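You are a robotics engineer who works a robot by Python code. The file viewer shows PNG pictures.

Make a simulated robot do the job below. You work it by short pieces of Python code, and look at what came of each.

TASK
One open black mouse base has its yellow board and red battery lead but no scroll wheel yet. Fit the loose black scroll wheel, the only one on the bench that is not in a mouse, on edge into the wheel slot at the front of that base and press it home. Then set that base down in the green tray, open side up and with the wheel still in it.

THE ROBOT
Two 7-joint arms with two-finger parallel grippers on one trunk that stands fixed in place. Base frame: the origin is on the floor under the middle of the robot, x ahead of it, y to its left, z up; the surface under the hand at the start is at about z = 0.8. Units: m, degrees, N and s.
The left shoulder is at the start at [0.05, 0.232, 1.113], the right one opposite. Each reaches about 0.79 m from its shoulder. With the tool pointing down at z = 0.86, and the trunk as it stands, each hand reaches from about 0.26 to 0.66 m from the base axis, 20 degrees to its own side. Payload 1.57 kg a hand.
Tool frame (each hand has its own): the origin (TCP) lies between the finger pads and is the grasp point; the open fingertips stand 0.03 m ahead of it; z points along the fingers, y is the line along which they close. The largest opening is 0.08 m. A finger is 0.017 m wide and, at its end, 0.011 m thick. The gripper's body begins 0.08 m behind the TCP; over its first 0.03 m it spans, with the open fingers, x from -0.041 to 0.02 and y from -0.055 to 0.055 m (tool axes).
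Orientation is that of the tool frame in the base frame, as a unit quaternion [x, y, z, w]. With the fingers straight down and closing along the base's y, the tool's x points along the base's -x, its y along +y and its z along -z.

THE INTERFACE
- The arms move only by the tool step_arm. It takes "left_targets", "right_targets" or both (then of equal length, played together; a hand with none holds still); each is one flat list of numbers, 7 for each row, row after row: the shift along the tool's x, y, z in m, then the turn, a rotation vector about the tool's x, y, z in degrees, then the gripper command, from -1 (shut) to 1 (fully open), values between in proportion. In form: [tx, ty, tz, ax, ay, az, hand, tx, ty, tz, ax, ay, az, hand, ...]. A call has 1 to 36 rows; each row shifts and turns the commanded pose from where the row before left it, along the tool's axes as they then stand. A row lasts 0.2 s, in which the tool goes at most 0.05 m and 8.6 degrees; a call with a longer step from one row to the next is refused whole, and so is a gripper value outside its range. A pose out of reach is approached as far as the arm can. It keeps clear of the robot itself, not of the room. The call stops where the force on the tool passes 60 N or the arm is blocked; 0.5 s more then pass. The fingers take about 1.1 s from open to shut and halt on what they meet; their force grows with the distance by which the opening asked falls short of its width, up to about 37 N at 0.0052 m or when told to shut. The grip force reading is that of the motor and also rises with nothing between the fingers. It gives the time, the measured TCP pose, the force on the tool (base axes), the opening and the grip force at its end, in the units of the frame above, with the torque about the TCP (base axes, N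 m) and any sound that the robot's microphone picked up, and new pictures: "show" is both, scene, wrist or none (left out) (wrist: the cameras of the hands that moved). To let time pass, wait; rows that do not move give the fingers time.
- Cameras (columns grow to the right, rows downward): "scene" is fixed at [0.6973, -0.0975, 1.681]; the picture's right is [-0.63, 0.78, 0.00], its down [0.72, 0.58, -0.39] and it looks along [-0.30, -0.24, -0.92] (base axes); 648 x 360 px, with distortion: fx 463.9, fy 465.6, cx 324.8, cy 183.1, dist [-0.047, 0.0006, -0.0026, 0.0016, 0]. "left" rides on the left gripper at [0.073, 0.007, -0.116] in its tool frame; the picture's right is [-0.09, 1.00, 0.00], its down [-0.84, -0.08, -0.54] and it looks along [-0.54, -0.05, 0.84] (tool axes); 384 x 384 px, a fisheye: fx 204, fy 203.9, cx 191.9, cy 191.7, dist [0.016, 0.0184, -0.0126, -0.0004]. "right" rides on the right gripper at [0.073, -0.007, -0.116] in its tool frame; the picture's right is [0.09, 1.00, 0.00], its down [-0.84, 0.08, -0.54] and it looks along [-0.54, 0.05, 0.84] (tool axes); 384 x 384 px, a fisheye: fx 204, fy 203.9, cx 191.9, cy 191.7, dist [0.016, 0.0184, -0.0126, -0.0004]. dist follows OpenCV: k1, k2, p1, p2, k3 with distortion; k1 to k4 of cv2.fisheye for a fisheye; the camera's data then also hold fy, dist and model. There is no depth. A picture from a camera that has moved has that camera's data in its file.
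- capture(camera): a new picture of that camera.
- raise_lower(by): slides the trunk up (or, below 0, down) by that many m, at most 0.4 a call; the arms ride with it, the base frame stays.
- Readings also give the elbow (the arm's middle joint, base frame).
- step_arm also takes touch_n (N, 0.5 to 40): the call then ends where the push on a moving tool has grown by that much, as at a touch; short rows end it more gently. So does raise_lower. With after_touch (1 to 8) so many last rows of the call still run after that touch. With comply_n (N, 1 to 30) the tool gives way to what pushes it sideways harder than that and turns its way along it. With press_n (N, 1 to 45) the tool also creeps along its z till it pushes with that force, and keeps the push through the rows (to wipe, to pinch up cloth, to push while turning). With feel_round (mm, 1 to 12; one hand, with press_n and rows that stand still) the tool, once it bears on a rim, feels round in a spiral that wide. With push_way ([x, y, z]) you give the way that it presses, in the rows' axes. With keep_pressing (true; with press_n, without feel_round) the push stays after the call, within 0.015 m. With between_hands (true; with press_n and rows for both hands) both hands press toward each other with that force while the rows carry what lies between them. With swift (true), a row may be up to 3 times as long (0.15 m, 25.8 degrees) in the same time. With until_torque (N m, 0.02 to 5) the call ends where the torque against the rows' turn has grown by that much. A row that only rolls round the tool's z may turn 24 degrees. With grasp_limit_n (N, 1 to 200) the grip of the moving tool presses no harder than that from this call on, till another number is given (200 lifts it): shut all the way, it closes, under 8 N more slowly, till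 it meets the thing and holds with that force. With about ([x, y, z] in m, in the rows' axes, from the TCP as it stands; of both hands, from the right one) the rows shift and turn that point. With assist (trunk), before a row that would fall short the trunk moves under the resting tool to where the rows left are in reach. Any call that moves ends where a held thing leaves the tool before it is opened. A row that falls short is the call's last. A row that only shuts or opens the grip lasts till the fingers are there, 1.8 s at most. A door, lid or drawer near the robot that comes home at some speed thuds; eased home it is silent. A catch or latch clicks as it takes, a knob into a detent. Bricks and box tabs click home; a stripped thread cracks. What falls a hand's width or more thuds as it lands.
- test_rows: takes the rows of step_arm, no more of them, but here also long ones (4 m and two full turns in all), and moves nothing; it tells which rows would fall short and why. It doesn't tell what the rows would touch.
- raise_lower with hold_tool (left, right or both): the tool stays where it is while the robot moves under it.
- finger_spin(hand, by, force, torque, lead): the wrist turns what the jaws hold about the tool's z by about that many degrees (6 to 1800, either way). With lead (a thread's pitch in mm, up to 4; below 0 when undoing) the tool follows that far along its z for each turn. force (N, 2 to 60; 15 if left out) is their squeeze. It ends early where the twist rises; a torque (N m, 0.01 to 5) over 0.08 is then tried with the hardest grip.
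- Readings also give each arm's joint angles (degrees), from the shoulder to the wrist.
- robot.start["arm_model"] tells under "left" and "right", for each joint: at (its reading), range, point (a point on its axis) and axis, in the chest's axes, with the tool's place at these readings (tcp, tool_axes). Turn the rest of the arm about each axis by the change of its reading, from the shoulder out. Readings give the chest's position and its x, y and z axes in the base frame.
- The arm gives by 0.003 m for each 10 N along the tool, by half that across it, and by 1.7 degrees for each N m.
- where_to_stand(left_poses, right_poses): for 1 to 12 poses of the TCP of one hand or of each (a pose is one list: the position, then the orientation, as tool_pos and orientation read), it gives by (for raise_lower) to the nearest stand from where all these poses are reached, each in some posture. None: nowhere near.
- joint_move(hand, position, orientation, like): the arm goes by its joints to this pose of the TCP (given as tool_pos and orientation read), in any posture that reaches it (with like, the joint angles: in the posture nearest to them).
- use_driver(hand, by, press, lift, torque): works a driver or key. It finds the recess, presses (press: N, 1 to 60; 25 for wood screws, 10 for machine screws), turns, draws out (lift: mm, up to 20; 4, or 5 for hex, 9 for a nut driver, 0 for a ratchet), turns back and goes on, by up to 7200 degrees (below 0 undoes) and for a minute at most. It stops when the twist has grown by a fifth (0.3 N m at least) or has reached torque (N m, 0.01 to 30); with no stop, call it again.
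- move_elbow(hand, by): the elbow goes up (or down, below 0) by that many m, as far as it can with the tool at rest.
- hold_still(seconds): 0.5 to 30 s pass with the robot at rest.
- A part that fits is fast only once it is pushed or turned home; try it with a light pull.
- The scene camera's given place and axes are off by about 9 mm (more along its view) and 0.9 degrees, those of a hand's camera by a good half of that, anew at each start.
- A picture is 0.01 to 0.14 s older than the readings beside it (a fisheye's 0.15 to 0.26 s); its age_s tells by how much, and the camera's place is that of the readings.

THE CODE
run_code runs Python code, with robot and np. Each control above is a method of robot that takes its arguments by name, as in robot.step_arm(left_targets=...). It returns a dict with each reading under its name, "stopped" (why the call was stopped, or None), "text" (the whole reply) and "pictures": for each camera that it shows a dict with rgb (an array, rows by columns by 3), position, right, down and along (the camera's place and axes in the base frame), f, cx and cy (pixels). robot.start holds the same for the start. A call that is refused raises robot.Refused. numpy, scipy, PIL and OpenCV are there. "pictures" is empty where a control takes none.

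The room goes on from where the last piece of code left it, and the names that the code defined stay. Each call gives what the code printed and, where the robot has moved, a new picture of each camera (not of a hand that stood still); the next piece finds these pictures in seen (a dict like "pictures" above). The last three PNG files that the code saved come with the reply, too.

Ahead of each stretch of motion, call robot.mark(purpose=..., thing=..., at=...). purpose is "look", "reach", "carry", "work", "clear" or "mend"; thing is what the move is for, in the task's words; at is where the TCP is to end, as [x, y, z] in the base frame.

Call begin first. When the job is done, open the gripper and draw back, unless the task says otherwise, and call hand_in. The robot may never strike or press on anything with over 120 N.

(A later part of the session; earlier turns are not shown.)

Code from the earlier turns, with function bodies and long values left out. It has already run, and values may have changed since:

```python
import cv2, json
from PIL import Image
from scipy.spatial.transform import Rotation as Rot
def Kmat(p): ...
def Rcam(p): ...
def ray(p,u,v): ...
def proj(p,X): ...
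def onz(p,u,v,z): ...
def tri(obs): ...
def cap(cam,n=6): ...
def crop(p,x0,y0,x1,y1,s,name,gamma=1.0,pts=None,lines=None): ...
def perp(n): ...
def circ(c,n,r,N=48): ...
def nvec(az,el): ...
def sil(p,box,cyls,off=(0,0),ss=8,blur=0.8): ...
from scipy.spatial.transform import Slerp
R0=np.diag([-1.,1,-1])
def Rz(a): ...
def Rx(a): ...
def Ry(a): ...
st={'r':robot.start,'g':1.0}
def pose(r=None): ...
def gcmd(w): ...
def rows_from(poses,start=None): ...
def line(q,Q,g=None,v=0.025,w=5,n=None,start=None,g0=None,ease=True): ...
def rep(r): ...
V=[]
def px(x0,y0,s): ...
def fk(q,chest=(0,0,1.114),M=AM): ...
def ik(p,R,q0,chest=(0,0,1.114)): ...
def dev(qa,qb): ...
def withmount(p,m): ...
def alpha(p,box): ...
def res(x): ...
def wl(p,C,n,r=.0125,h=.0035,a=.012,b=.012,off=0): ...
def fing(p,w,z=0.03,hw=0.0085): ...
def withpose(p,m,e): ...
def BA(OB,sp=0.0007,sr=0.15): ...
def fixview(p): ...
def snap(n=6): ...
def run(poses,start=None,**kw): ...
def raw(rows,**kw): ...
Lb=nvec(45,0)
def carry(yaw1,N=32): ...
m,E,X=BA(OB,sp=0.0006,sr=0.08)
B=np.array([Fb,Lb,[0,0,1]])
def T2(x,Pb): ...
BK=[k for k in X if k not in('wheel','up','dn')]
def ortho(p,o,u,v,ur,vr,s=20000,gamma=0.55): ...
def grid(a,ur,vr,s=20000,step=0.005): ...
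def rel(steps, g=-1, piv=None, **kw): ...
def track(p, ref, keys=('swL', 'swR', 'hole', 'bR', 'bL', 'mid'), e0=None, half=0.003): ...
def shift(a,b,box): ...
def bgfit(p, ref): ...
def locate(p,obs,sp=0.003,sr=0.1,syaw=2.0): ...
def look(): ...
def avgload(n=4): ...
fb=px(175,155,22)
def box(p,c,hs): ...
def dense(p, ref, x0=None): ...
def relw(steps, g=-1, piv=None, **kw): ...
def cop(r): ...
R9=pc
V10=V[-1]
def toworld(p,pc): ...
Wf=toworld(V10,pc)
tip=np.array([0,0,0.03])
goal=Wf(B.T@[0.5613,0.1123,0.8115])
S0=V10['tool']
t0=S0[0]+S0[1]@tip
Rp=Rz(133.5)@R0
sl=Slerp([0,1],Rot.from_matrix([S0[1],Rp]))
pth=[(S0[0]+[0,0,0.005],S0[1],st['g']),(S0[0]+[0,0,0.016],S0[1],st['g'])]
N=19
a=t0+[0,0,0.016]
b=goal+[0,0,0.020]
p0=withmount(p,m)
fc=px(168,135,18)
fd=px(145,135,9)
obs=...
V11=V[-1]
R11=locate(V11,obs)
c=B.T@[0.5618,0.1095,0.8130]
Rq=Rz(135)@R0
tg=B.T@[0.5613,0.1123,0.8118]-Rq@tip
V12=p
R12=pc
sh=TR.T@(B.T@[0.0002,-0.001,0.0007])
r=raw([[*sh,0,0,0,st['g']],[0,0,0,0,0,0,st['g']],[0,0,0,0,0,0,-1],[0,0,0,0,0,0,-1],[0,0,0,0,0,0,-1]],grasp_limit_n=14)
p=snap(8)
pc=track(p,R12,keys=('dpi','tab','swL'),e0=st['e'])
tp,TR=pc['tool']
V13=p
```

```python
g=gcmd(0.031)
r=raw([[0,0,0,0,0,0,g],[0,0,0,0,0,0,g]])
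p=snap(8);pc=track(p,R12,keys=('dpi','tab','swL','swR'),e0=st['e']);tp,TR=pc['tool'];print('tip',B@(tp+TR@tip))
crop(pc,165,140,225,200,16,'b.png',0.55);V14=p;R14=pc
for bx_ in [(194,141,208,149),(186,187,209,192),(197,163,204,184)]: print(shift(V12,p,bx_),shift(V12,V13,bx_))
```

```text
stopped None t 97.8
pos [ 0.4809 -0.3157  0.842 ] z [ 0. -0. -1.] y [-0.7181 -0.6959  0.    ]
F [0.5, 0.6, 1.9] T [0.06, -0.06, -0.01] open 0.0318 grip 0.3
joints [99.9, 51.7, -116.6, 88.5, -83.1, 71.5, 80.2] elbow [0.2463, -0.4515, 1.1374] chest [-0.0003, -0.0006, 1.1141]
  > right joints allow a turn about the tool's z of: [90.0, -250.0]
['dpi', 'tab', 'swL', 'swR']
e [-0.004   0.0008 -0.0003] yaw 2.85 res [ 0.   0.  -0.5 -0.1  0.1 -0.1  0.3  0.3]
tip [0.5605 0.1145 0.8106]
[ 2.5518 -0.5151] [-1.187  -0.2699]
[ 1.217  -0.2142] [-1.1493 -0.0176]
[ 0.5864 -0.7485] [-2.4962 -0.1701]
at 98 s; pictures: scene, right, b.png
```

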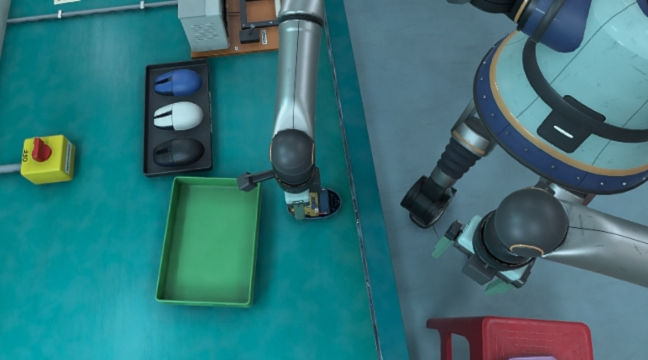

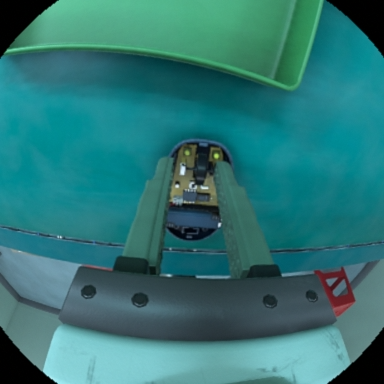

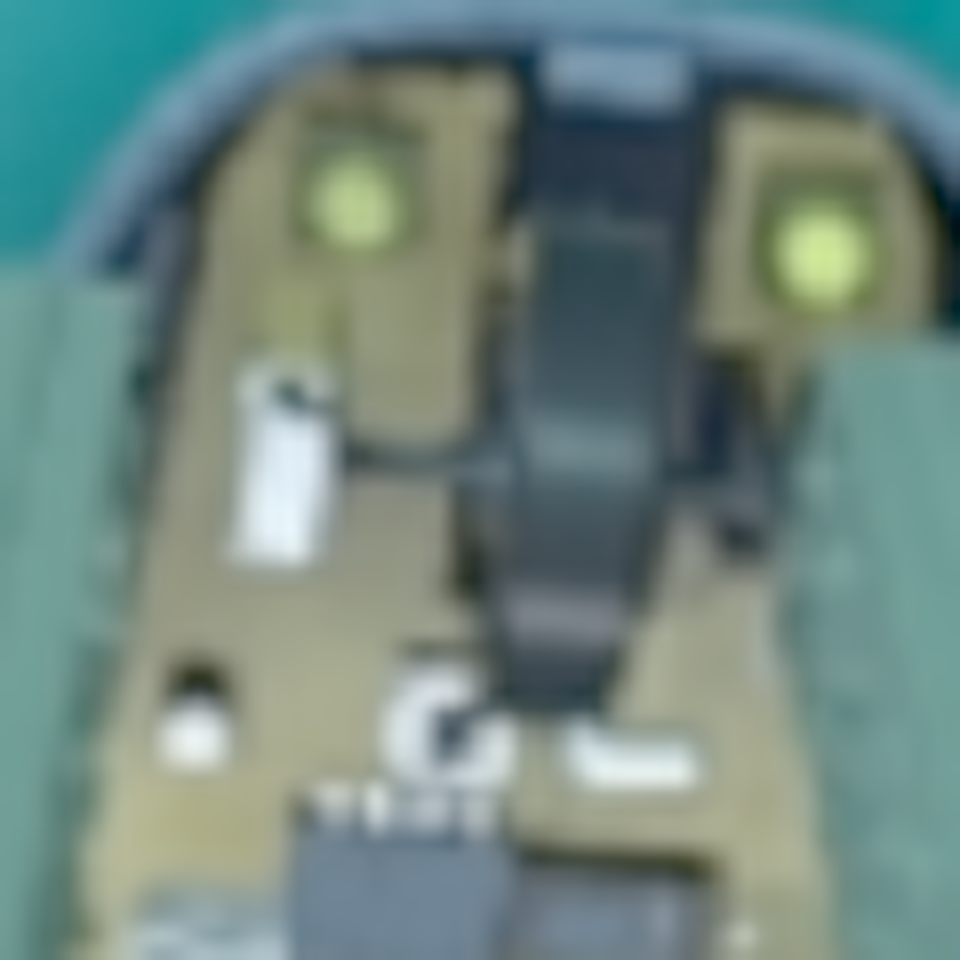

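```python
S0=R14['tool'];Rq=Rz(135)@R0;g=gcmd(0.016)
P=lambda F,L,z:B.T@[F,L,z]-Rq@tip
pth=[(S0[0]+[0,0,0.004],S0[1],st['g']),(P(.561,.1135,.819),Rq,st['g']),(P(.5618,.111,.8208),Rq,gcmd(0.026)),(P(.5618,.109,.8208),Rq,gcmd(0.02)),(P(.5618,.107,.8208),Rq,g),(P(.5618,.106,.8208),Rq,g)]
robot.mark(purpose='work',thing='scroll wheel, light check that it holds',at=[0.476,-0.324,0.851])
r=run(pth,start=S0)
p=snap(8);pc=track(p,R11,keys=('dpi','tab','swL','swR'),e0=st['e']);tp,TR=pc['tool'];print('tip',B@(tp+TR@tip))
crop(pc,160,130,225,195,15,'a.png',0.55);V15=p;R15=pc
```

```text
stopped None t 99.3
pos [ 0.4748 -0.3229  0.8517] z [-0.0016 -0.0037 -1.    ] y [-0.742  -0.6704  0.0037]
F [0.6, 0.2, -0.5] T [-0.01, 0.03, 0.01] open 0.0155 grip 0.1
joints [101.4, 53.6, -116.3, 90.0, -83.1, 73.2, 81.7] elbow [0.2389, -0.457, 1.1457] chest [-0.0002, -0.0007, 1.114]
  > right joints allow a turn about the tool's z of: [90.0, -250.0]
['dpi', 'tab', 'swL', 'swR']
e [-0.003   0.0011 -0.0001] yaw 2.92 res [-0.2  0.1 -0.4 -0.1  0.1  0.1  0.4 -0. ]
tip [0.5619 0.1063 0.821 ]
at 99 s; pictures: scene, right, a.png
```

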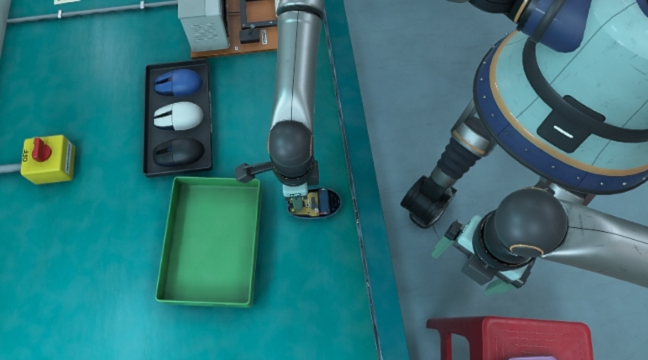

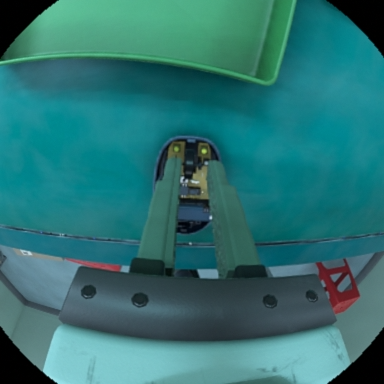

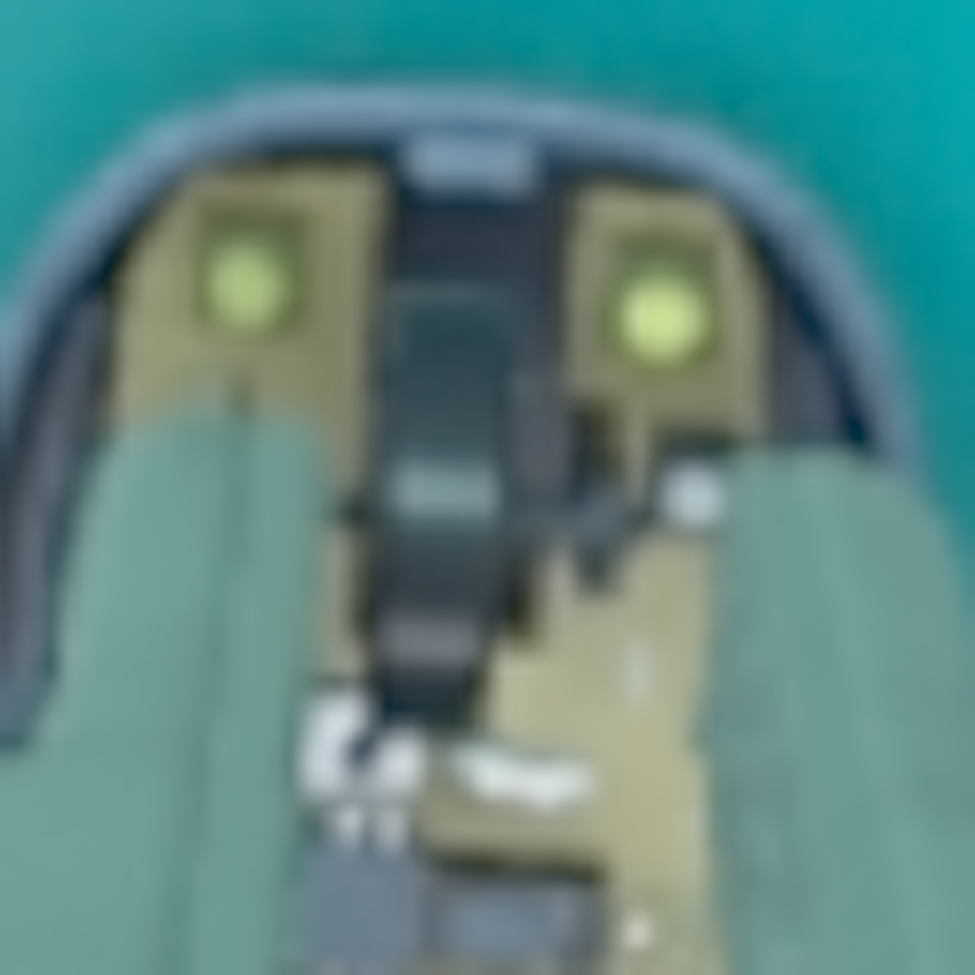

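```python
r=raw([[0,0.0014,0,0,0,0,g]]*2+[[0,0.0009,0,0,0,0,g]]*3+[[0,0,0,0,0,0,g]]*2)
p=snap(8);pc=track(p,R15,keys=('tab','swL','swR','mid'),e0=st['e']+np.r_[.001,.001,0,0,0,0]);tp,TR=pc['tool'];print('tip',B@(tp+TR@tip))
crop(pc,160,130,225,195,15,'a.png',0.55);V16=p;R16=pc
```

```text
stopped None t 100.7
pos [ 0.4714 -0.3294  0.853 ] z [-0.0016 -0.0037 -1.    ] y [-0.739  -0.6737  0.0037]
F [-0.1, 0.1, -0.4] T [-0.06, 0.01, 0.0] open 0.0155 grip 0.0
joints [101.7, 54.7, -116.4, 90.9, -83.3, 73.4, 81.4] elbow [0.234, -0.4618, 1.1437] chest [-0.0002, -0.0007, 1.114]
  > right joints allow a turn about the tool's z of: [90.0, -250.0]
['tab']
e [-0.0045  0.0052 -0.0005] yaw 1.26 res [-0.   0.1]
tip [0.5589 0.1014 0.8222]
at 101 s; pictures: scene, right, a.png
```

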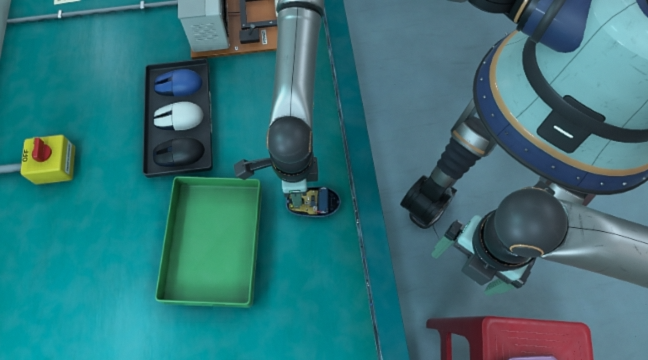

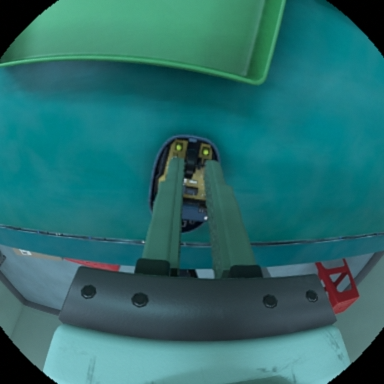

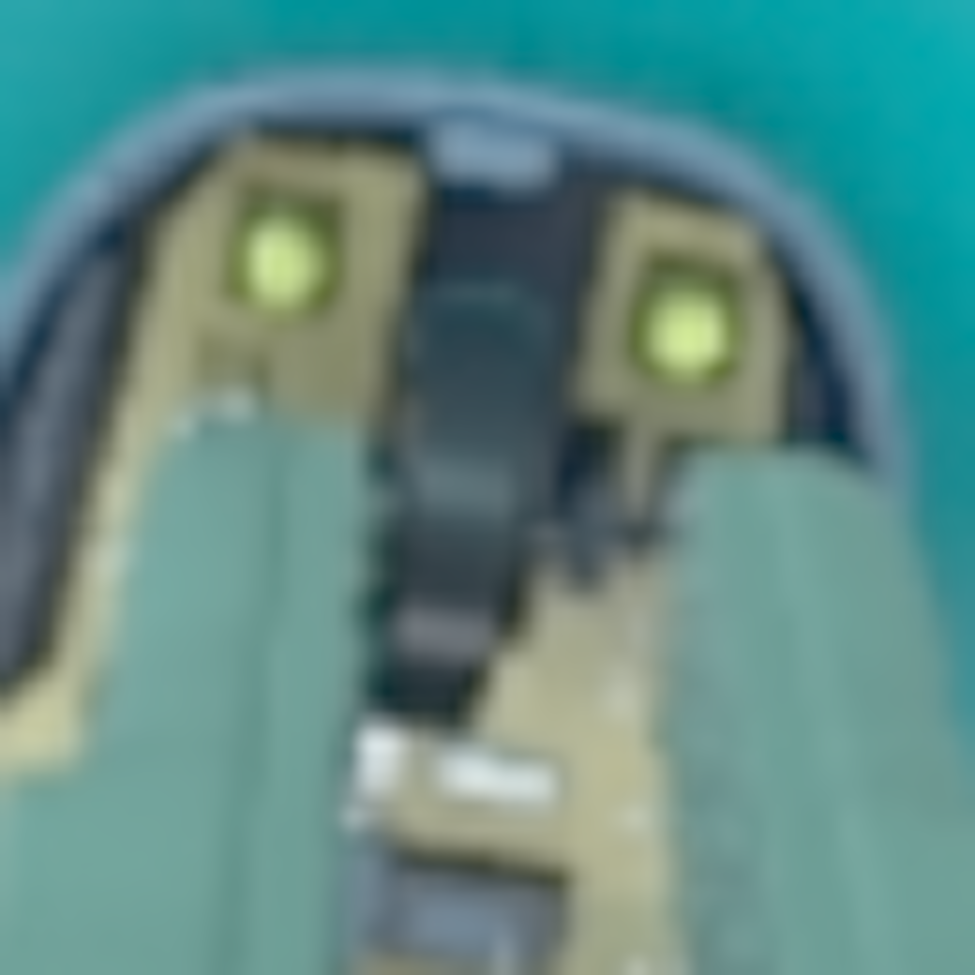

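```python
fe=px(160,130,15)
R16=locate(V16,dict(swL=fe(283,264),swR=fe(685,333),tab=fe(492,152)),syaw=10,sp=0.01)
r=raw([[0,-0.0025,0,0,0,0,g]]*3+[[0,-0.001,0,0,0,0,g]]*4+[[0,0,0,0,0,0,g]]*2)
p=snap(8);V17=p
crop(p,160,130,225,195,15,'a.png',0.55);
```

```text
e [ 0.0016  0.0066 -0.0002] yaw 6.8 res [-0.5  0.2  0.  -0.1  0.5 -0.1]
stopped None t 102.6
pos [ 0.4797 -0.3212  0.8519] z [-0.0034 -0.0028 -1.    ] y [-0.7408 -0.6718  0.0045]
F [-0.4, 0.1, -0.4] T [0.03, 0.0, -0.02] open 0.0155 grip 0.1
joints [101.3, 52.3, -116.8, 88.7, -82.5, 72.8, 81.5] elbow [0.2443, -0.4533, 1.1448] chest [-0.0005, -0.0003, 1.1151]
  > right joints allow a turn about the tool's z of: [90.0, -250.0]
at 103 s; pictures: scene, right, a.png
```

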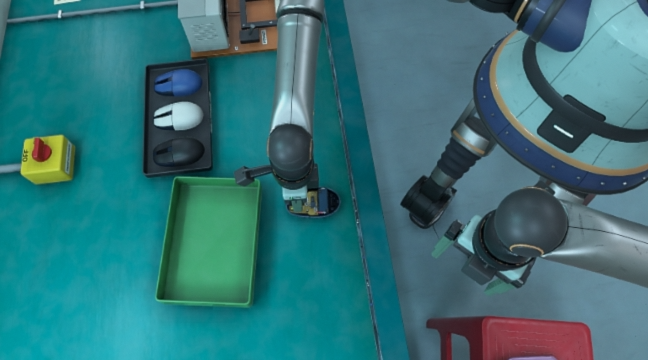

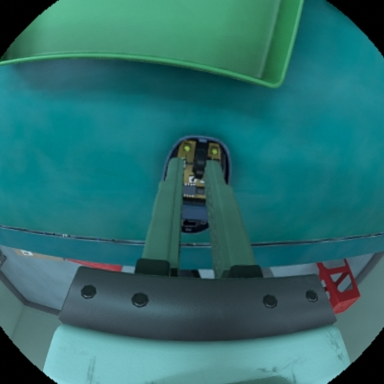

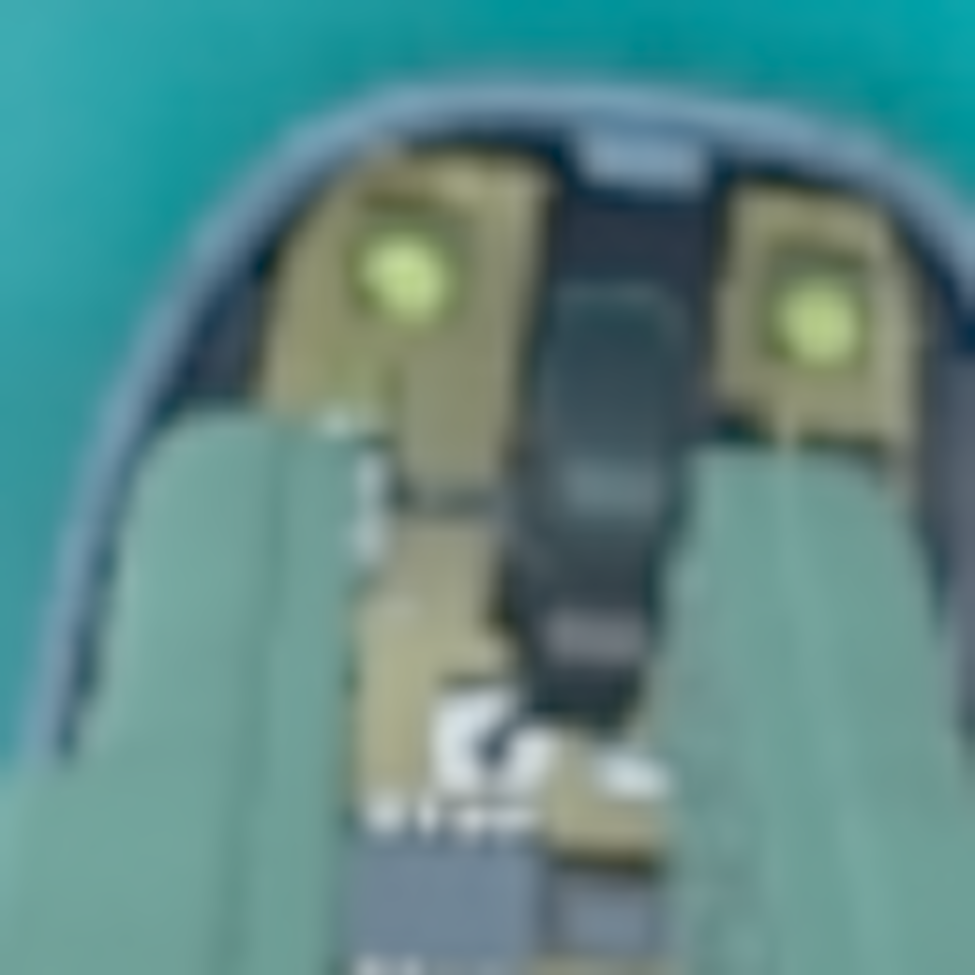

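```python
R17=locate(V17,dict(swL=fe(405,274),swR=fe(820,322),tab=fe(642,161),dpi=fe(490,748)),syaw=10,sp=0.01)
R15=locate(V15,dict(swL=fe(247,286),swR=fe(662,320),tab=fe(469,162),dpi=fe(360,753),mid=fe(694,496)),syaw=10,sp=0.01)
ff_=px(165,140,16)
R12b=locate(V12,dict(swL=ff_(326,217),swR=ff_(795,264),tab=ff_(575,80),dpi=ff_(432,742),enc=ff_(260,495),cap=ff_(177,745)),syaw=10,sp=0.01)
R14b=locate(V14,dict(swL=ff_(357,207),swR=ff_(819,260),tab=ff_(616,74),dpi=ff_(450,738),enc=ff_(283,485),cap=ff_(196,737)),syaw=10,sp=0.01)
Wref=None;rows=[]
for nm,Rr in dict(V12=R12b,V14=R14b,V15=R15,V16=R16,V17=R17).items():
    # unwrap the tread cylinder: angle from the front (0) over the top (90) against L
    th,Ls=np.meshgrid(np.radians(np.arange(-15,150,0.4)),np.arange(0.118,0.103,-0.00007),indexing='ij')
    Pw=(np.stack([0.5618+0.012*np.cos(th),Ls,0.813+0.012*np.sin(th)],-1).reshape(-1,3))@B
    q=proj(Rr,Pw).reshape(*th.shape,2).astype(np.float32);a=cv2.remap(Rr['f32'],q[...,0],q[...,1],cv2.INTER_CUBIC)
    a=(255*np.clip(a/130,0,1)**0.7).astype(np.uint8).copy()
    for L in (0.1075,0.1105,0.1135): a[::6,int((0.118-L)/0.00007)]=(255,0,0)
    rows.append(a)
Image.fromarray(np.hstack(rows)).resize((1075,826)).save('a.png')
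st['e']=None;R17=locate(V17,dict(swL=fe(405,274),swR=fe(820,322),tab=fe(642,161),dpi=fe(490,748)),syaw=10,sp=0.01)
```

```text
e [-0.0018  0.0055  0.0002] yaw 4.77 res [ 0.5  0.   0.2  0.4 -0.6 -0.6 -0.1  0.3]
e [-0.0028  0.0009  0.0009] yaw 2.55 res [ 0.2 -0.   0.1  0.  -0.4 -0.6 -0.   0.3  0.1  0.5]
e [-0.0041 -0.0008 -0.    ] yaw 1.34 res [ 0.2  0.1  0.1  0.1 -0.  -0.4  0.1  0.3 -0.4  0.1  0.1 -0.3]
e [-0.0037  0.0007  0.0001] yaw 2.35 res [ 0.1  0.1  0.5  0.3 -0.4 -0.4  0.1  0.2 -0.2  0.1 -0.  -0.3]
e [-0.0018  0.0055  0.0002] yaw 4.77 res [ 0.5  0.   0.2  0.4 -0.6 -0.6 -0.1  0.3]
at 103 s; pictures: a.png
```

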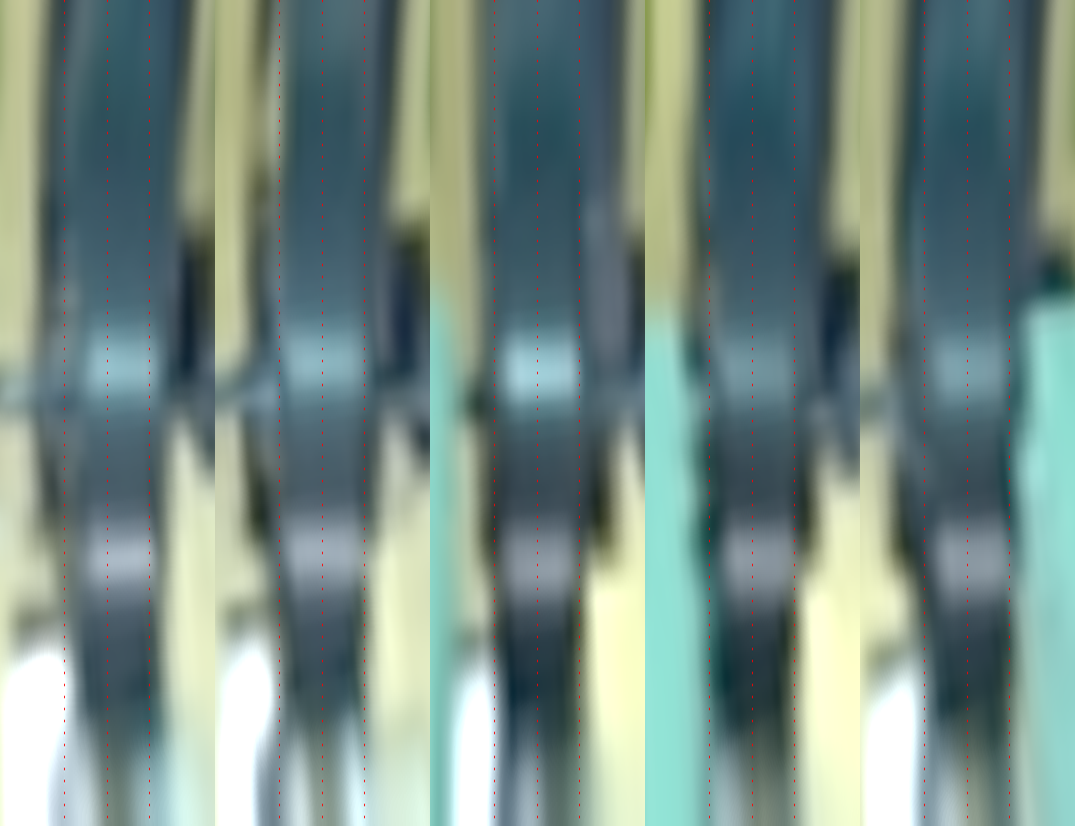

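```python
S0=R17['tool'];print(B@(S0[0]+S0[1]@tip))
pth=line(P(.5618,.1103,.8202),Rq,n=3,start=S0,ease=False);pth+=[pth[-1]]+[(pth[-1][0],Rq,-1)]*2
r=run(pth,start=S0,grasp_limit_n=12);print(r['right_mean force'])
p=snap(8);pc=track(p,R17,keys=('tab','swL','swR'),e0=st['e']);tp,TR=pc['tool'];print('tip',B@(tp+TR@tip));V18=p;R18=pc
crop(p,145,125,245,245,8,'a.png',0.55);
```

```text
[0.561  0.1145 0.8216]
stopped None t 105.0
pos [ 0.4751 -0.3224  0.8512] z [ 0.0027  0.001  -1.    ] y [-0.7609 -0.6489 -0.0027]
F [-1.1, 0.8, -0.5] T [0.01, 0.01, 0.01] open 0.0062 grip 12.5
joints [101.4, 53.5, -116.9, 90.1, -83.0, 72.2, 83.6] elbow [0.2401, -0.4575, 1.1455] chest [-0.0005, -0.0003, 1.1149]
  > right joints allow a turn about the tool's z of: [90.0, -250.0]
[-0.07, 0.03, 0.0]
['tab', 'swL', 'swR']
e [-0.0014  0.0045 -0.0004] yaw 3.83 res [ 0.1 -0.1 -0.1  0.2  0.  -0. ]
tip [0.5601 0.1105 0.8202]
at 105 s; pictures: scene, right, a.png
```

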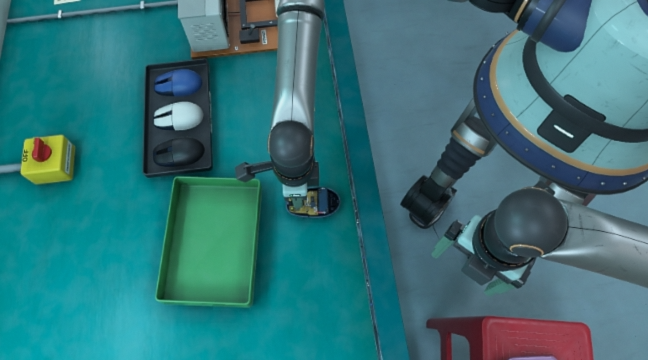

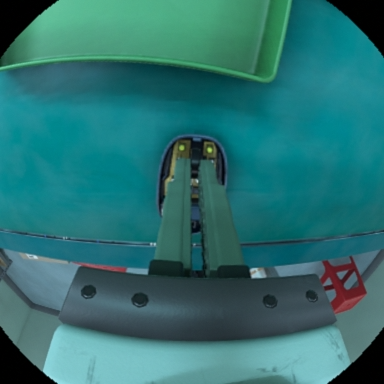

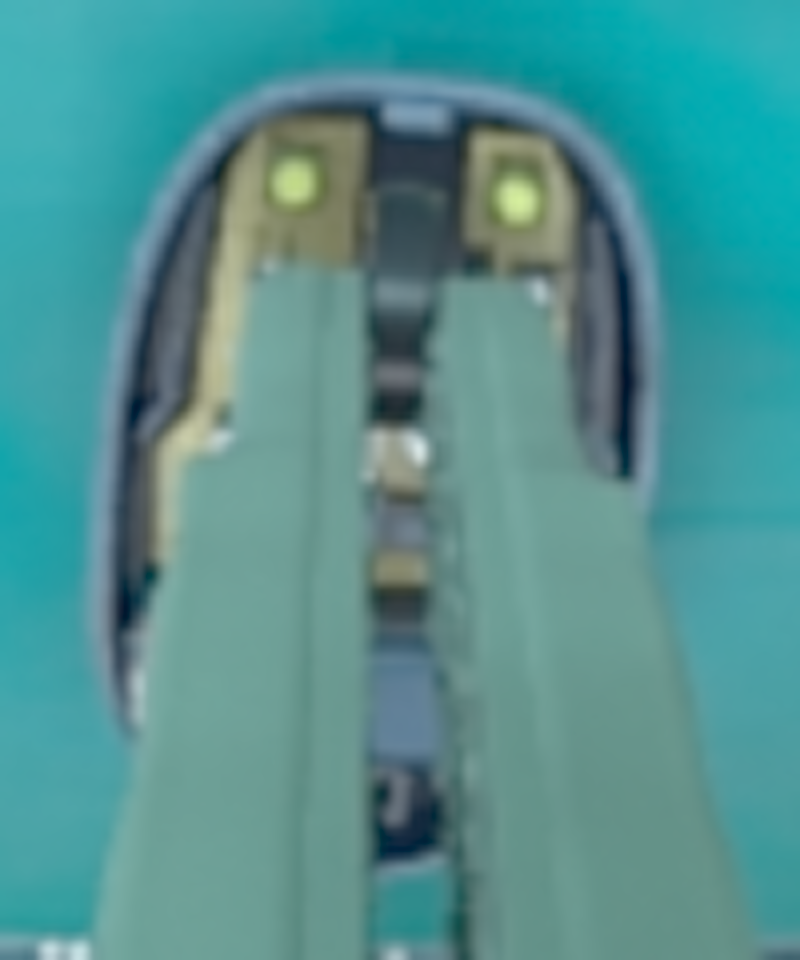

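```python
r=raw([[0,0,-0.002,0,0,0,-1],[0,0,-0.0025,0,0,0,-1],[0,0,-0.0025,0,0,0,-1],[0,0,-0.002,0,0,0,-1]]+[[0,0,0,0,0,0,-1]]*3);print(r['right_mean force'])
p=snap(8);V19=p
a=crop(V18,155,128,235,240,7,'a.png',0.55);b=crop(p,155,128,235,240,7,'a.png',0.55);Image.fromarray(np.hstack([a,b])).save('a.png')
def blob(p,u,v,rad=3.2):
    a=p['f32'];w=np.clip(a[...,1]-a[...,2]-35,0,None)*np.clip(a[...,1]-90,0,None);yy,xx=np.mgrid[:384,:384]
    for _ in range(4):
        k=w*((xx-u)**2+(yy-v)**2<rad**2);u,v=(k*xx).sum()/k.sum(),(k*yy).sum()/k.sum()
    return np.array([u,v])
for u,v in [(181.5,147),(209,149.5)]: print(blob(V18,u,v),blob(p,u,v)-blob(V18,u,v))
print('tab',shift(V18,p,(189,134,205,144)))
for nm,(piv,ro,pi2) in dict(hinge=([.5618,.1103,.813],0,-6.3),loose=([.5618,.124,.813],5.5,-5.5)).items():
    c=B.T@piv;Rr=Rot.from_rotvec(B.T@np.radians([ro,pi2,0])).as_matrix()
    print(nm,[ (proj(R18,c+Rr@(X[k]-c))-proj(R18,X[k]))[0].round(2) for k in ('swL','swR','tab')])
```

```text
stopped None t 106.5
pos [ 0.4764 -0.3219  0.8598] z [ 0.0027  0.001  -1.    ] y [-0.7609 -0.6489 -0.0027]
F [0.2, -0.1, -0.2] T [0.01, 0.0, -0.02] open 0.0062 grip 13.1
joints [102.4, 53.7, -116.4, 90.2, -82.6, 73.5, 83.4] elbow [0.2364, -0.4589, 1.1475] chest [-0.0005, -0.0003, 1.1149]
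  > right joints allow a turn about the tool's z of: [90.0, -250.0]
[0.18, -0.23, -0.18]
[181.2718 147.4433] [-0.048 -0.153]
[209.2616 149.5836] [ 0.0855 -0.1216]
tab [-0.573  -3.7196]
hinge [array([-0.04,  0.15]), array([0.17, 0.18]), array([0.1 , 0.35])]
loose [array([-0.43, -0.03]), array([-0.57, -1.11]), array([-0.49, -0.34])]
at 107 s; pictures: scene, right, a.png
```

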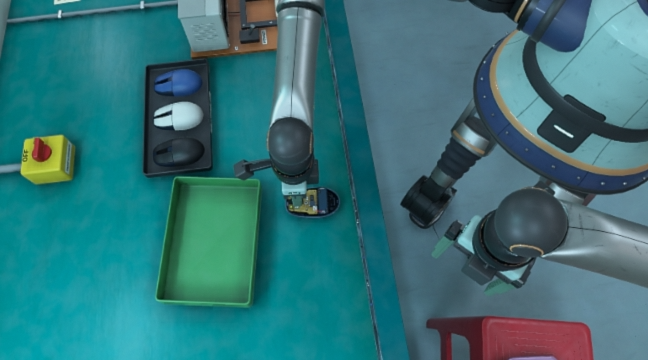

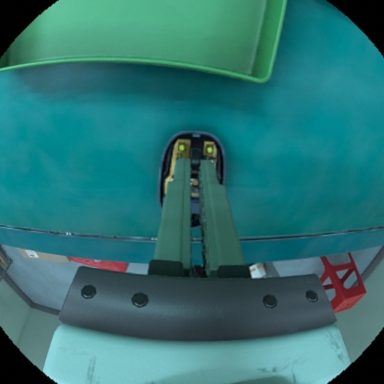

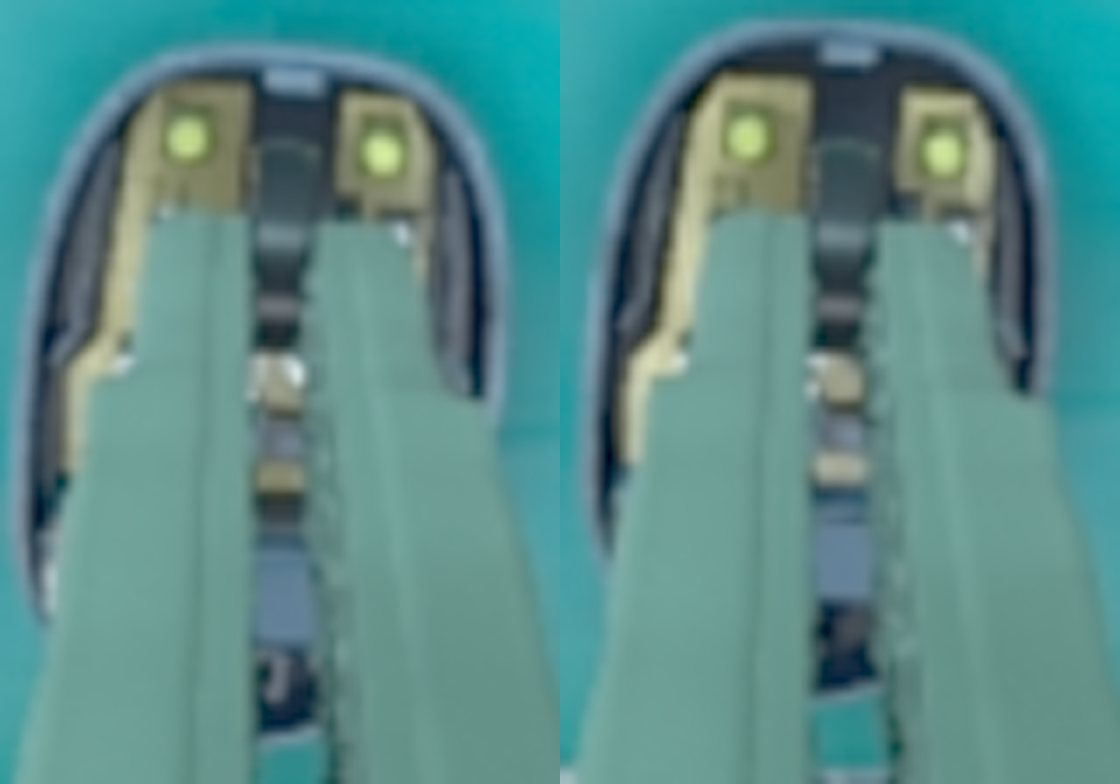

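```python
robot.mark(purpose='mend',thing='yellow board with the scroll wheel, back into the base',at=[0.475,-0.322,0.850])
r=raw([[0,0,0.0025,0,0,0,-1],[0,0,0.0025,0,0,0,-1],[0,0,0.002,0,0,0,-1],[0,0,0.001,0,0,0,-1],[0,0,0.001,0,0,0,-1]]+[[0,0,0,0,0,0,-1]]*2);print(r['right_mean force'])
p=snap(8);V20=p
print('tab',shift(V18,p,(189,134,205,144)),[blob(p,u,v)-blob(V18,u,v) for u,v in [(181.5,147),(209,149.5)]])
a=crop(V18,155,128,235,240,7,'a.png',0.55);b=crop(p,155,128,235,240,7,'a.png',0.55);Image.fromarray(np.hstack([a,b])).save('a.png')
```

```text
stopped None t 108.0
pos [ 0.4758 -0.3243  0.8509] z [ 0.0045  0.0001 -1.    ] y [-0.7609 -0.6489 -0.0035]
F [-0.2, -0.9, 3.0] T [0.04, 0.04, -0.01] open 0.0062 grip 12.4
joints [101.3, 53.6, -116.6, 90.1, -83.2, 72.4, 83.4] elbow [0.2362, -0.4578, 1.1423] chest [-0.0007, -0.0002, 1.115]
  > right joints allow a turn about the tool's z of: [90.0, -250.0]
[-0.35, -0.25, 3.33]
tab [-1.1032 -0.5766] [array([-0.0197,  0.1762]), array([-0.0972,  0.1098])]
at 108 s; pictures: scene, right, a.png
```

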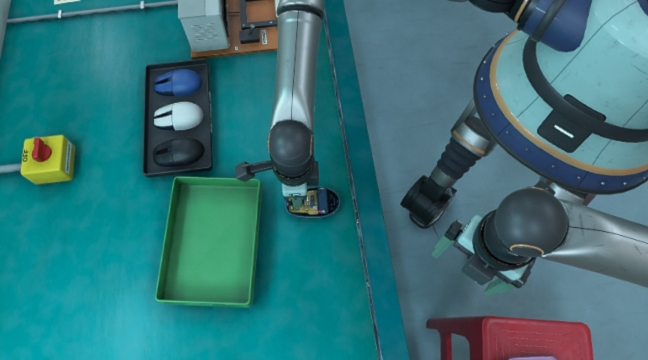

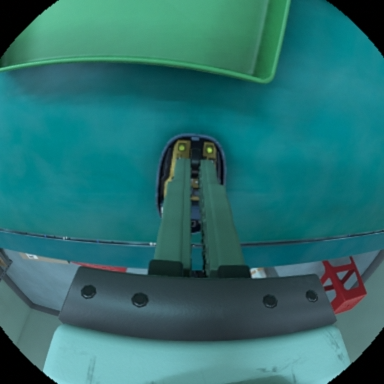

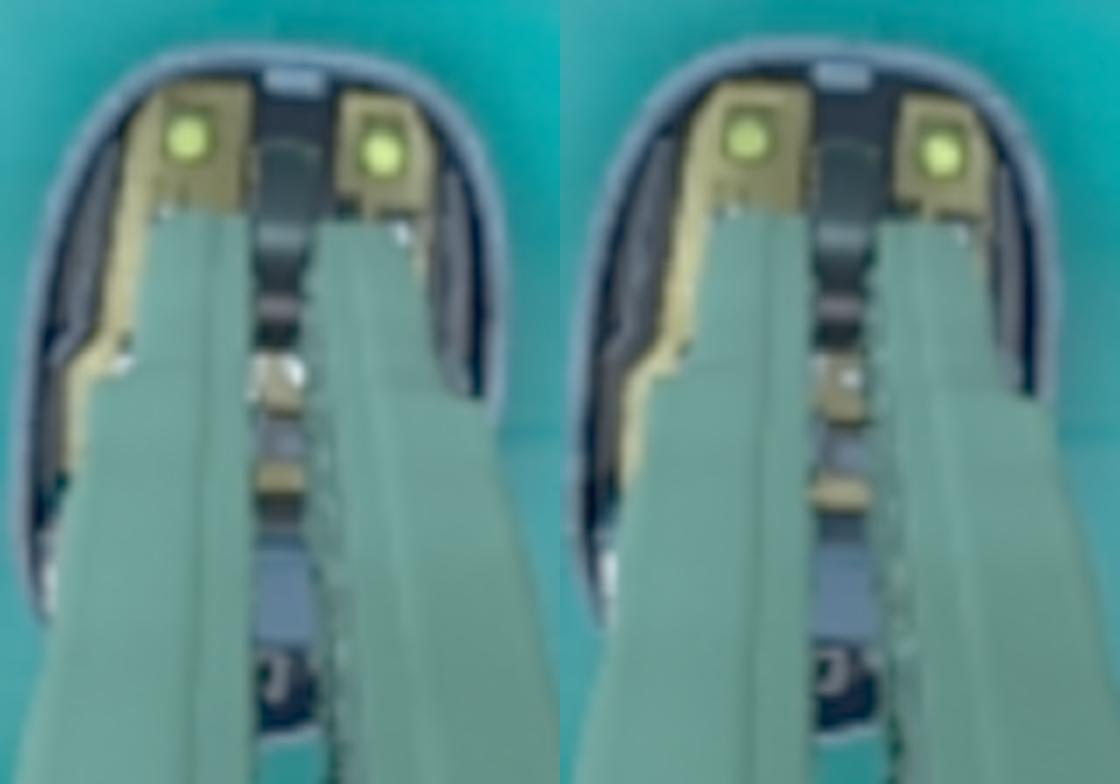

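```python
def chk():
    p=snap(8)
    print('tab',shift(V18,p,(189,134,205,144)),'rear',shift(V18,p,(191,215,200,236)),'chip',shift(V18,p,(191,184,199,198)),[(blob(p,u,v)-blob(V18,u,v)).round(2) for u,v in [(181.5,147),(209,149.5)]])
    a=crop(V18,155,128,235,240,7,'a.png',0.55);b=crop(p,155,128,235,240,7,'a.png',0.55);Image.fromarray(np.hstack([a,b])).save('a.png');return p
r=raw([[0,0,-0.0015,0,0,0,-1],[0.0002,-0.0005,-0.001,0,0,0,-1],[0.0002,-0.0005,0,0,0,0,-1]]+[[0,0,0,0,0,0,-1]]*2);print(r['right_mean force'])
V21=chk()
```

```text
stopped None t 109.3
pos [ 0.4782 -0.3232  0.8531] z [ 0.0027  0.001  -1.    ] y [-0.7609 -0.6489 -0.0027]
F [-0.6, 0.5, 0.5] T [0.01, 0.03, 0.02] open 0.0062 grip 12.9
joints [101.3, 53.2, -116.3, 89.3, -82.8, 72.8, 83.0] elbow [0.24, -0.4559, 1.1447] chest [-0.0005, -0.0003, 1.1149]
  > right joints allow a turn about the tool's z of: [90.0, -250.0]
[0.22, -0.01, -0.16]
tab [ 0.0021 -1.4175] rear [ 0.3748 -1.8898] chip [ 0.0209 -1.2207] [array([-0.03, -0.05]), array([ 0.1 , -0.01])]
at 109 s; pictures: scene, a.png
```

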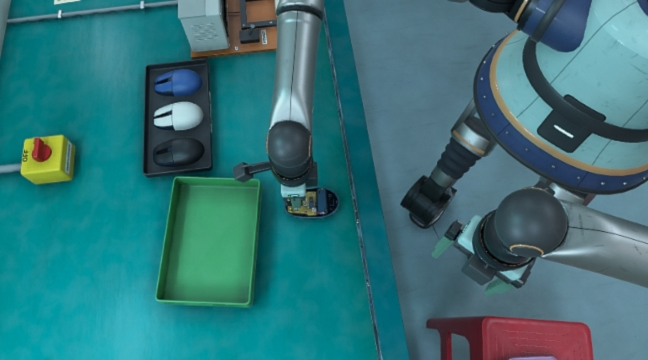

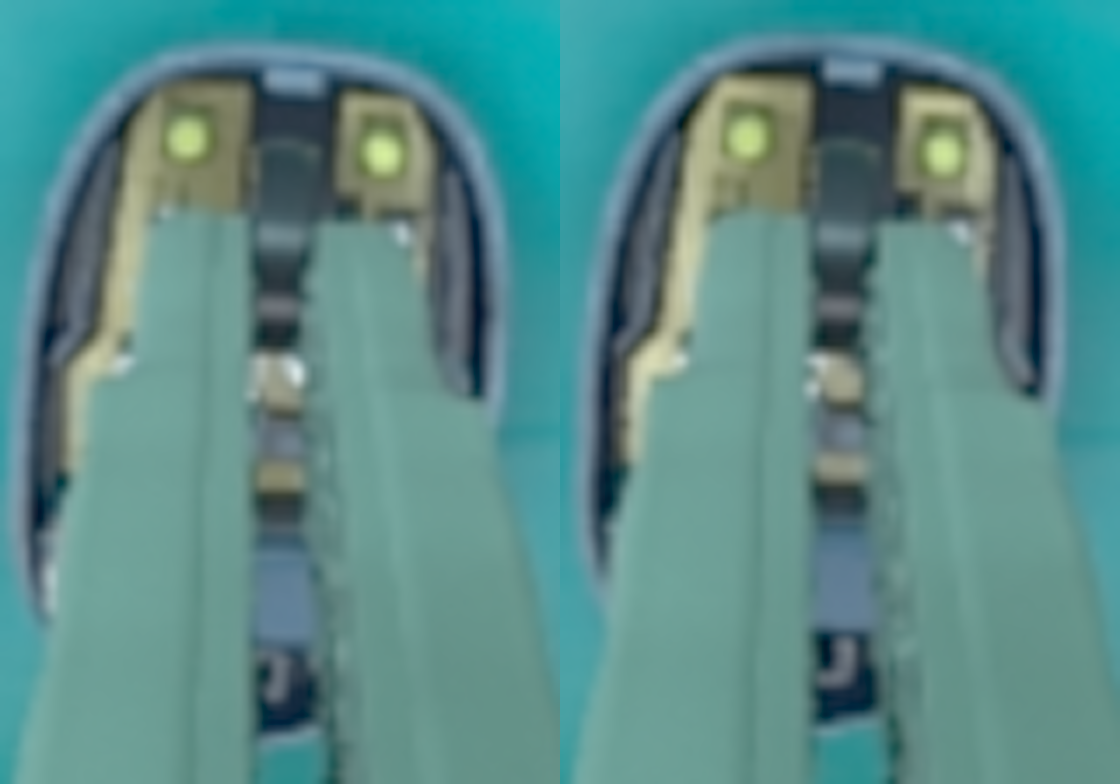

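```python
r=raw([[0,-0.0001,0.001,0,0,0,-1]]*3+[[0,0,0.0008,0,0,0,-1]]+[[0,0,0,0,0,0,-1]]*3);print(r['right_mean force'])
V22=chk()
```

```text
stopped None t 110.8
pos [ 0.478  -0.3223  0.8506] z [ 0.0045  0.0001 -1.    ] y [-0.7609 -0.6489 -0.0035]
F [0.3, -1.0, 1.8] T [-0.03, 0.01, 0.02] open 0.0062 grip 12.6
joints [101.0, 53.2, -116.4, 89.4, -83.1, 72.4, 83.2] elbow [0.2376, -0.4581, 1.1419] chest [-0.0007, -0.0003, 1.1149]
  > right joints allow a turn about the tool's z of: [90.0, -250.0]
[-0.27, -1.6, 2.3]
tab [-0.0546  0.3198] rear [0.4361 0.4603] chip [-0.0758  0.0549] [array([0.1 , 0.08]), array([0.06, 0.13])]
at 111 s; pictures: scene, right, a.png
```

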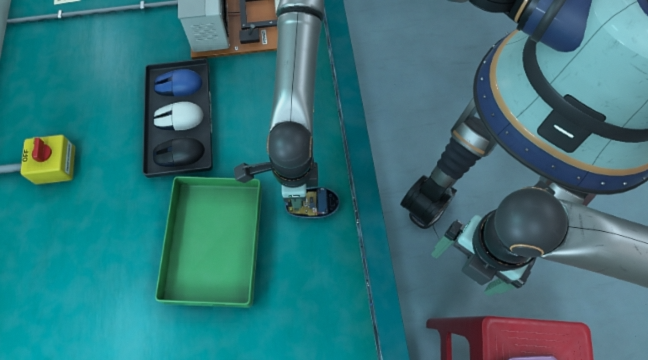

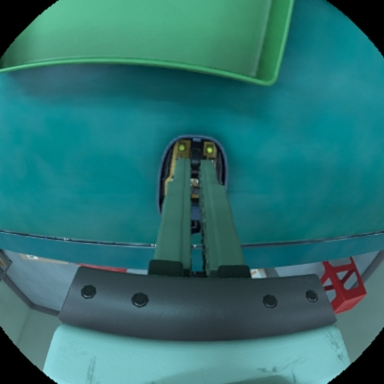

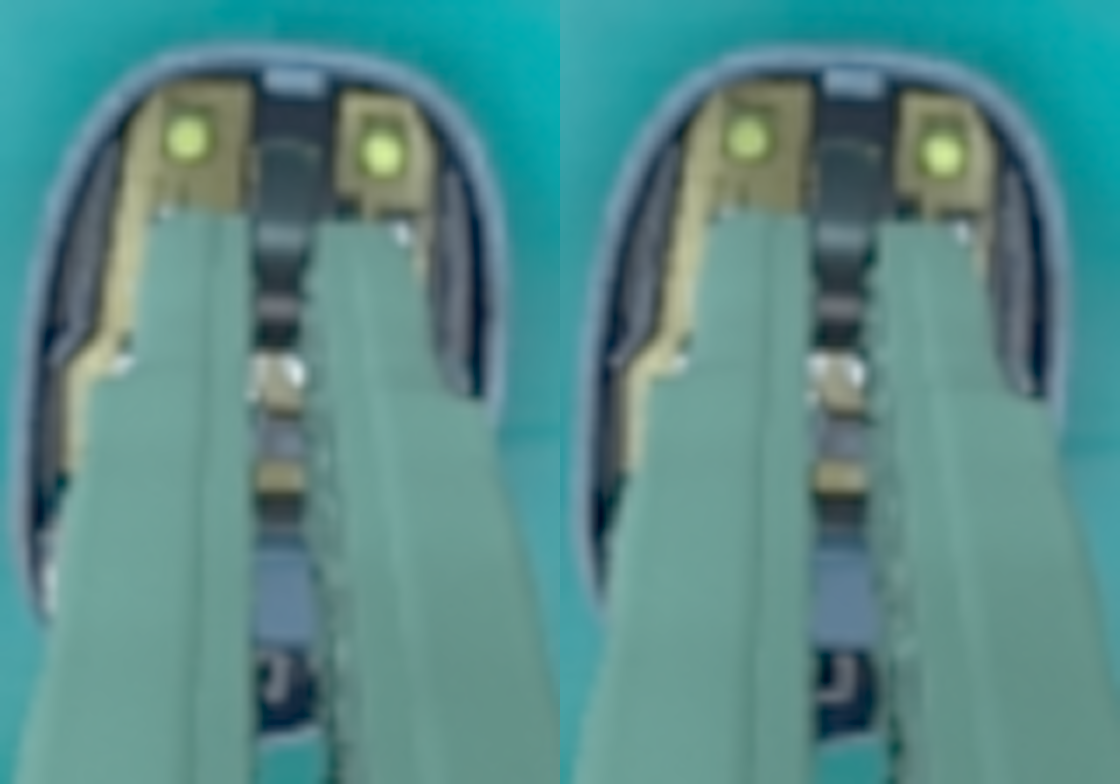

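```python
r=raw([[0,0.0003,0.0007,0,0,0,-1]]*2+[[0,0,0,0,0,0,-1]]*3);print(r['right_mean force'])
wt=np.array([0.001,0,0.037]);cop(r)
V23=chk()
```

```text
stopped None t 111.9
pos [ 0.4779 -0.3223  0.8505] z [ 0.0053  0.002  -1.    ] y [-0.7609 -0.6489 -0.0053]
F [0.0, -0.3, 5.8] T [-0.07, -0.02, 0.05] open 0.0062 grip 12.3
joints [100.9, 53.4, -116.4, 89.6, -83.2, 72.2, 83.2] elbow [0.2376, -0.4573, 1.1426] chest [-0.0009, -0.0001, 1.1149]
  > right joints allow a turn about the tool's z of: [90.0, -250.0]
[-0.26, -0.38, 5.43]
F(FLz) [ 0.1 -0.5  5.4] T about wheel [-0.019 -0.055  0.051]
tab [-0.0672  0.3306] rear [0.3896 0.559 ] chip [0.0362 0.0672] [array([-0.04,  0.14]), array([-0.01,  0.04])]
at 112 s; pictures: scene, a.png
```

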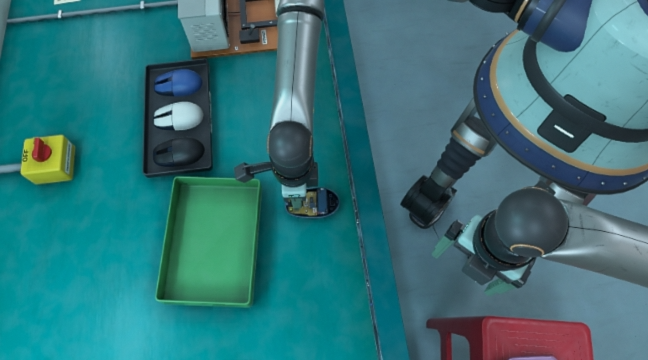

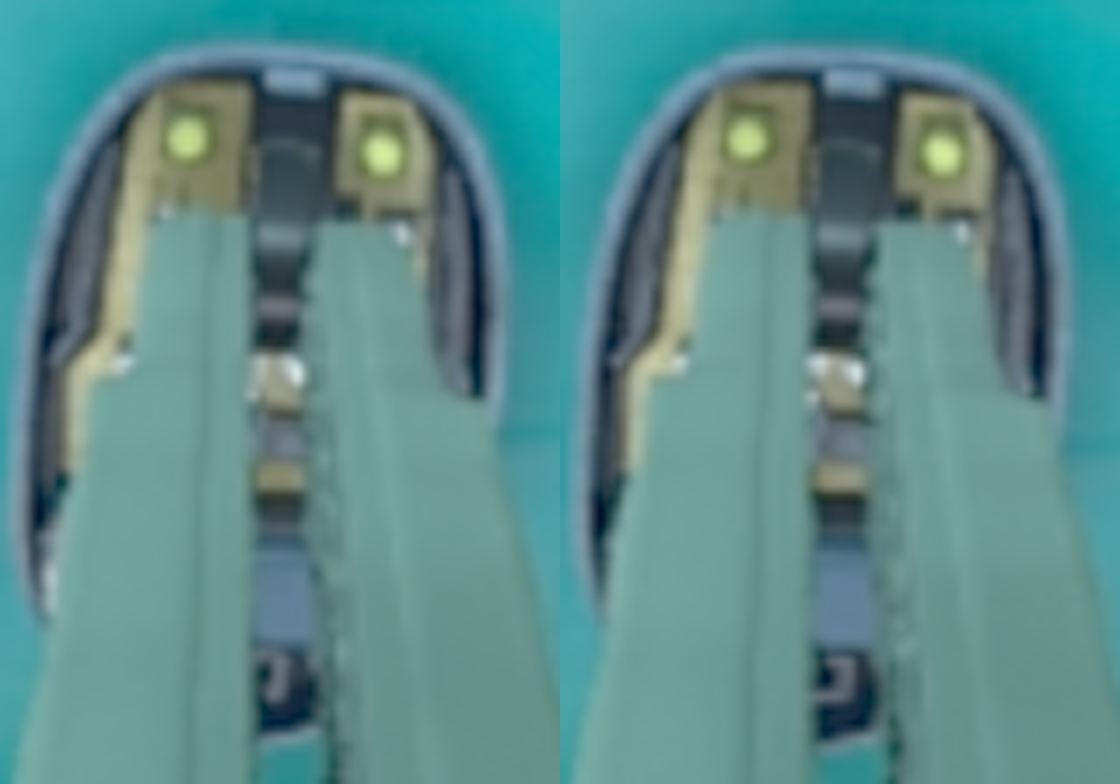

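```python
def boardoff(p):
    # board offset against the shell, from the tab against the two switches, relative to the clipped state V12
    def one(p,R_):
        a=blob(p,*proj(R_,X['swL'])[0]);b=blob(p,*proj(R_,X['swR'])[0])
        u,v=proj(R_,X['tab'])[0];im=p['f32'];w=np.clip(im[...,2]-75,0,None)*(im[...,2]>im[...,0]);yy,xx=np.mgrid[:384,:384]
        for _ in range(5):
            k=w*(abs(xx-u)<5.2)*(abs(yy-v-0.08*(xx-u))<1.6);u=(k*xx).sum()/k.sum()
        A,Bq,T=B@onz(R_,*a,.8093),B@onz(R_,*b,.8093),B@onz(R_,u,v,.8082);d=(A-Bq)[:2];d/=np.linalg.norm(d)
        return round(((A+Bq)/2-T)[:2]@d*1e3,2)
    return one
one=boardoff(None)
print('board left of tab, mm:',{k:one(*v) for k,v in dict(V11=(V11,R11),V12=(V12,R12b),V14=(V14,R14b),V15=(V15,R15),V16=(V16,R16),V17=(V17,R17),V18=(V18,R18),V20=(V20,R18),V23=(V23,R18)).items()})
r=raw([[0,0,-0.0013,0,0,0,-1],[0,0,-0.0012,-0.5,0,0,-1],[0,0.0002,0,-1,0,0,-1],[0,0.0002,0,-1,0,0,-1]]+[[0,0,0,0,0,0,-1]]*3,about=[0.001,-0.013,0.037]);cop(r)
V24=chk();print(one(V24,R18))
```

```text
board left of tab, mm: {'V11': np.float64(-0.22), 'V12': np.float64(-0.3), 'V14': np.float64(0.22), 'V15': np.float64(0.05), 'V16': np.float64(-1.17), 'V17': np.float64(0.17), 'V18': np.float64(0.27), 'V20': np.float64(-1.14), 'V23': np.float64(0.13)}
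stopped None t 113.4
pos [ 0.4778 -0.3226  0.8512] z [-0.0305 -0.0278 -0.9991] y [-0.762  -0.6463  0.0412]
F [-0.5, 0.3, 0.3] T [0.02, -0.01, -0.02] open 0.0062 grip 12.4
joints [100.9, 51.2, -116.6, 87.7, -82.5, 74.8, 83.3] elbow [0.2486, -0.4512, 1.1439] chest [-0.0005, -0.0003, 1.1149]
  > right joints allow a turn about the tool's z of: [90.0, -250.0]
F(FLz) [ 0.  -0.1  0.8] T about wheel [ 0.027  0.009 -0.02 ]
tab [-0.3497 -0.4831] rear [ 0.27   -0.7445] chip [-0.3937  0.061 ] [array([0.02, 0.01]), array([-0.03, -0.1 ])]
-0.46
at 113 s; pictures: scene, a.png
```

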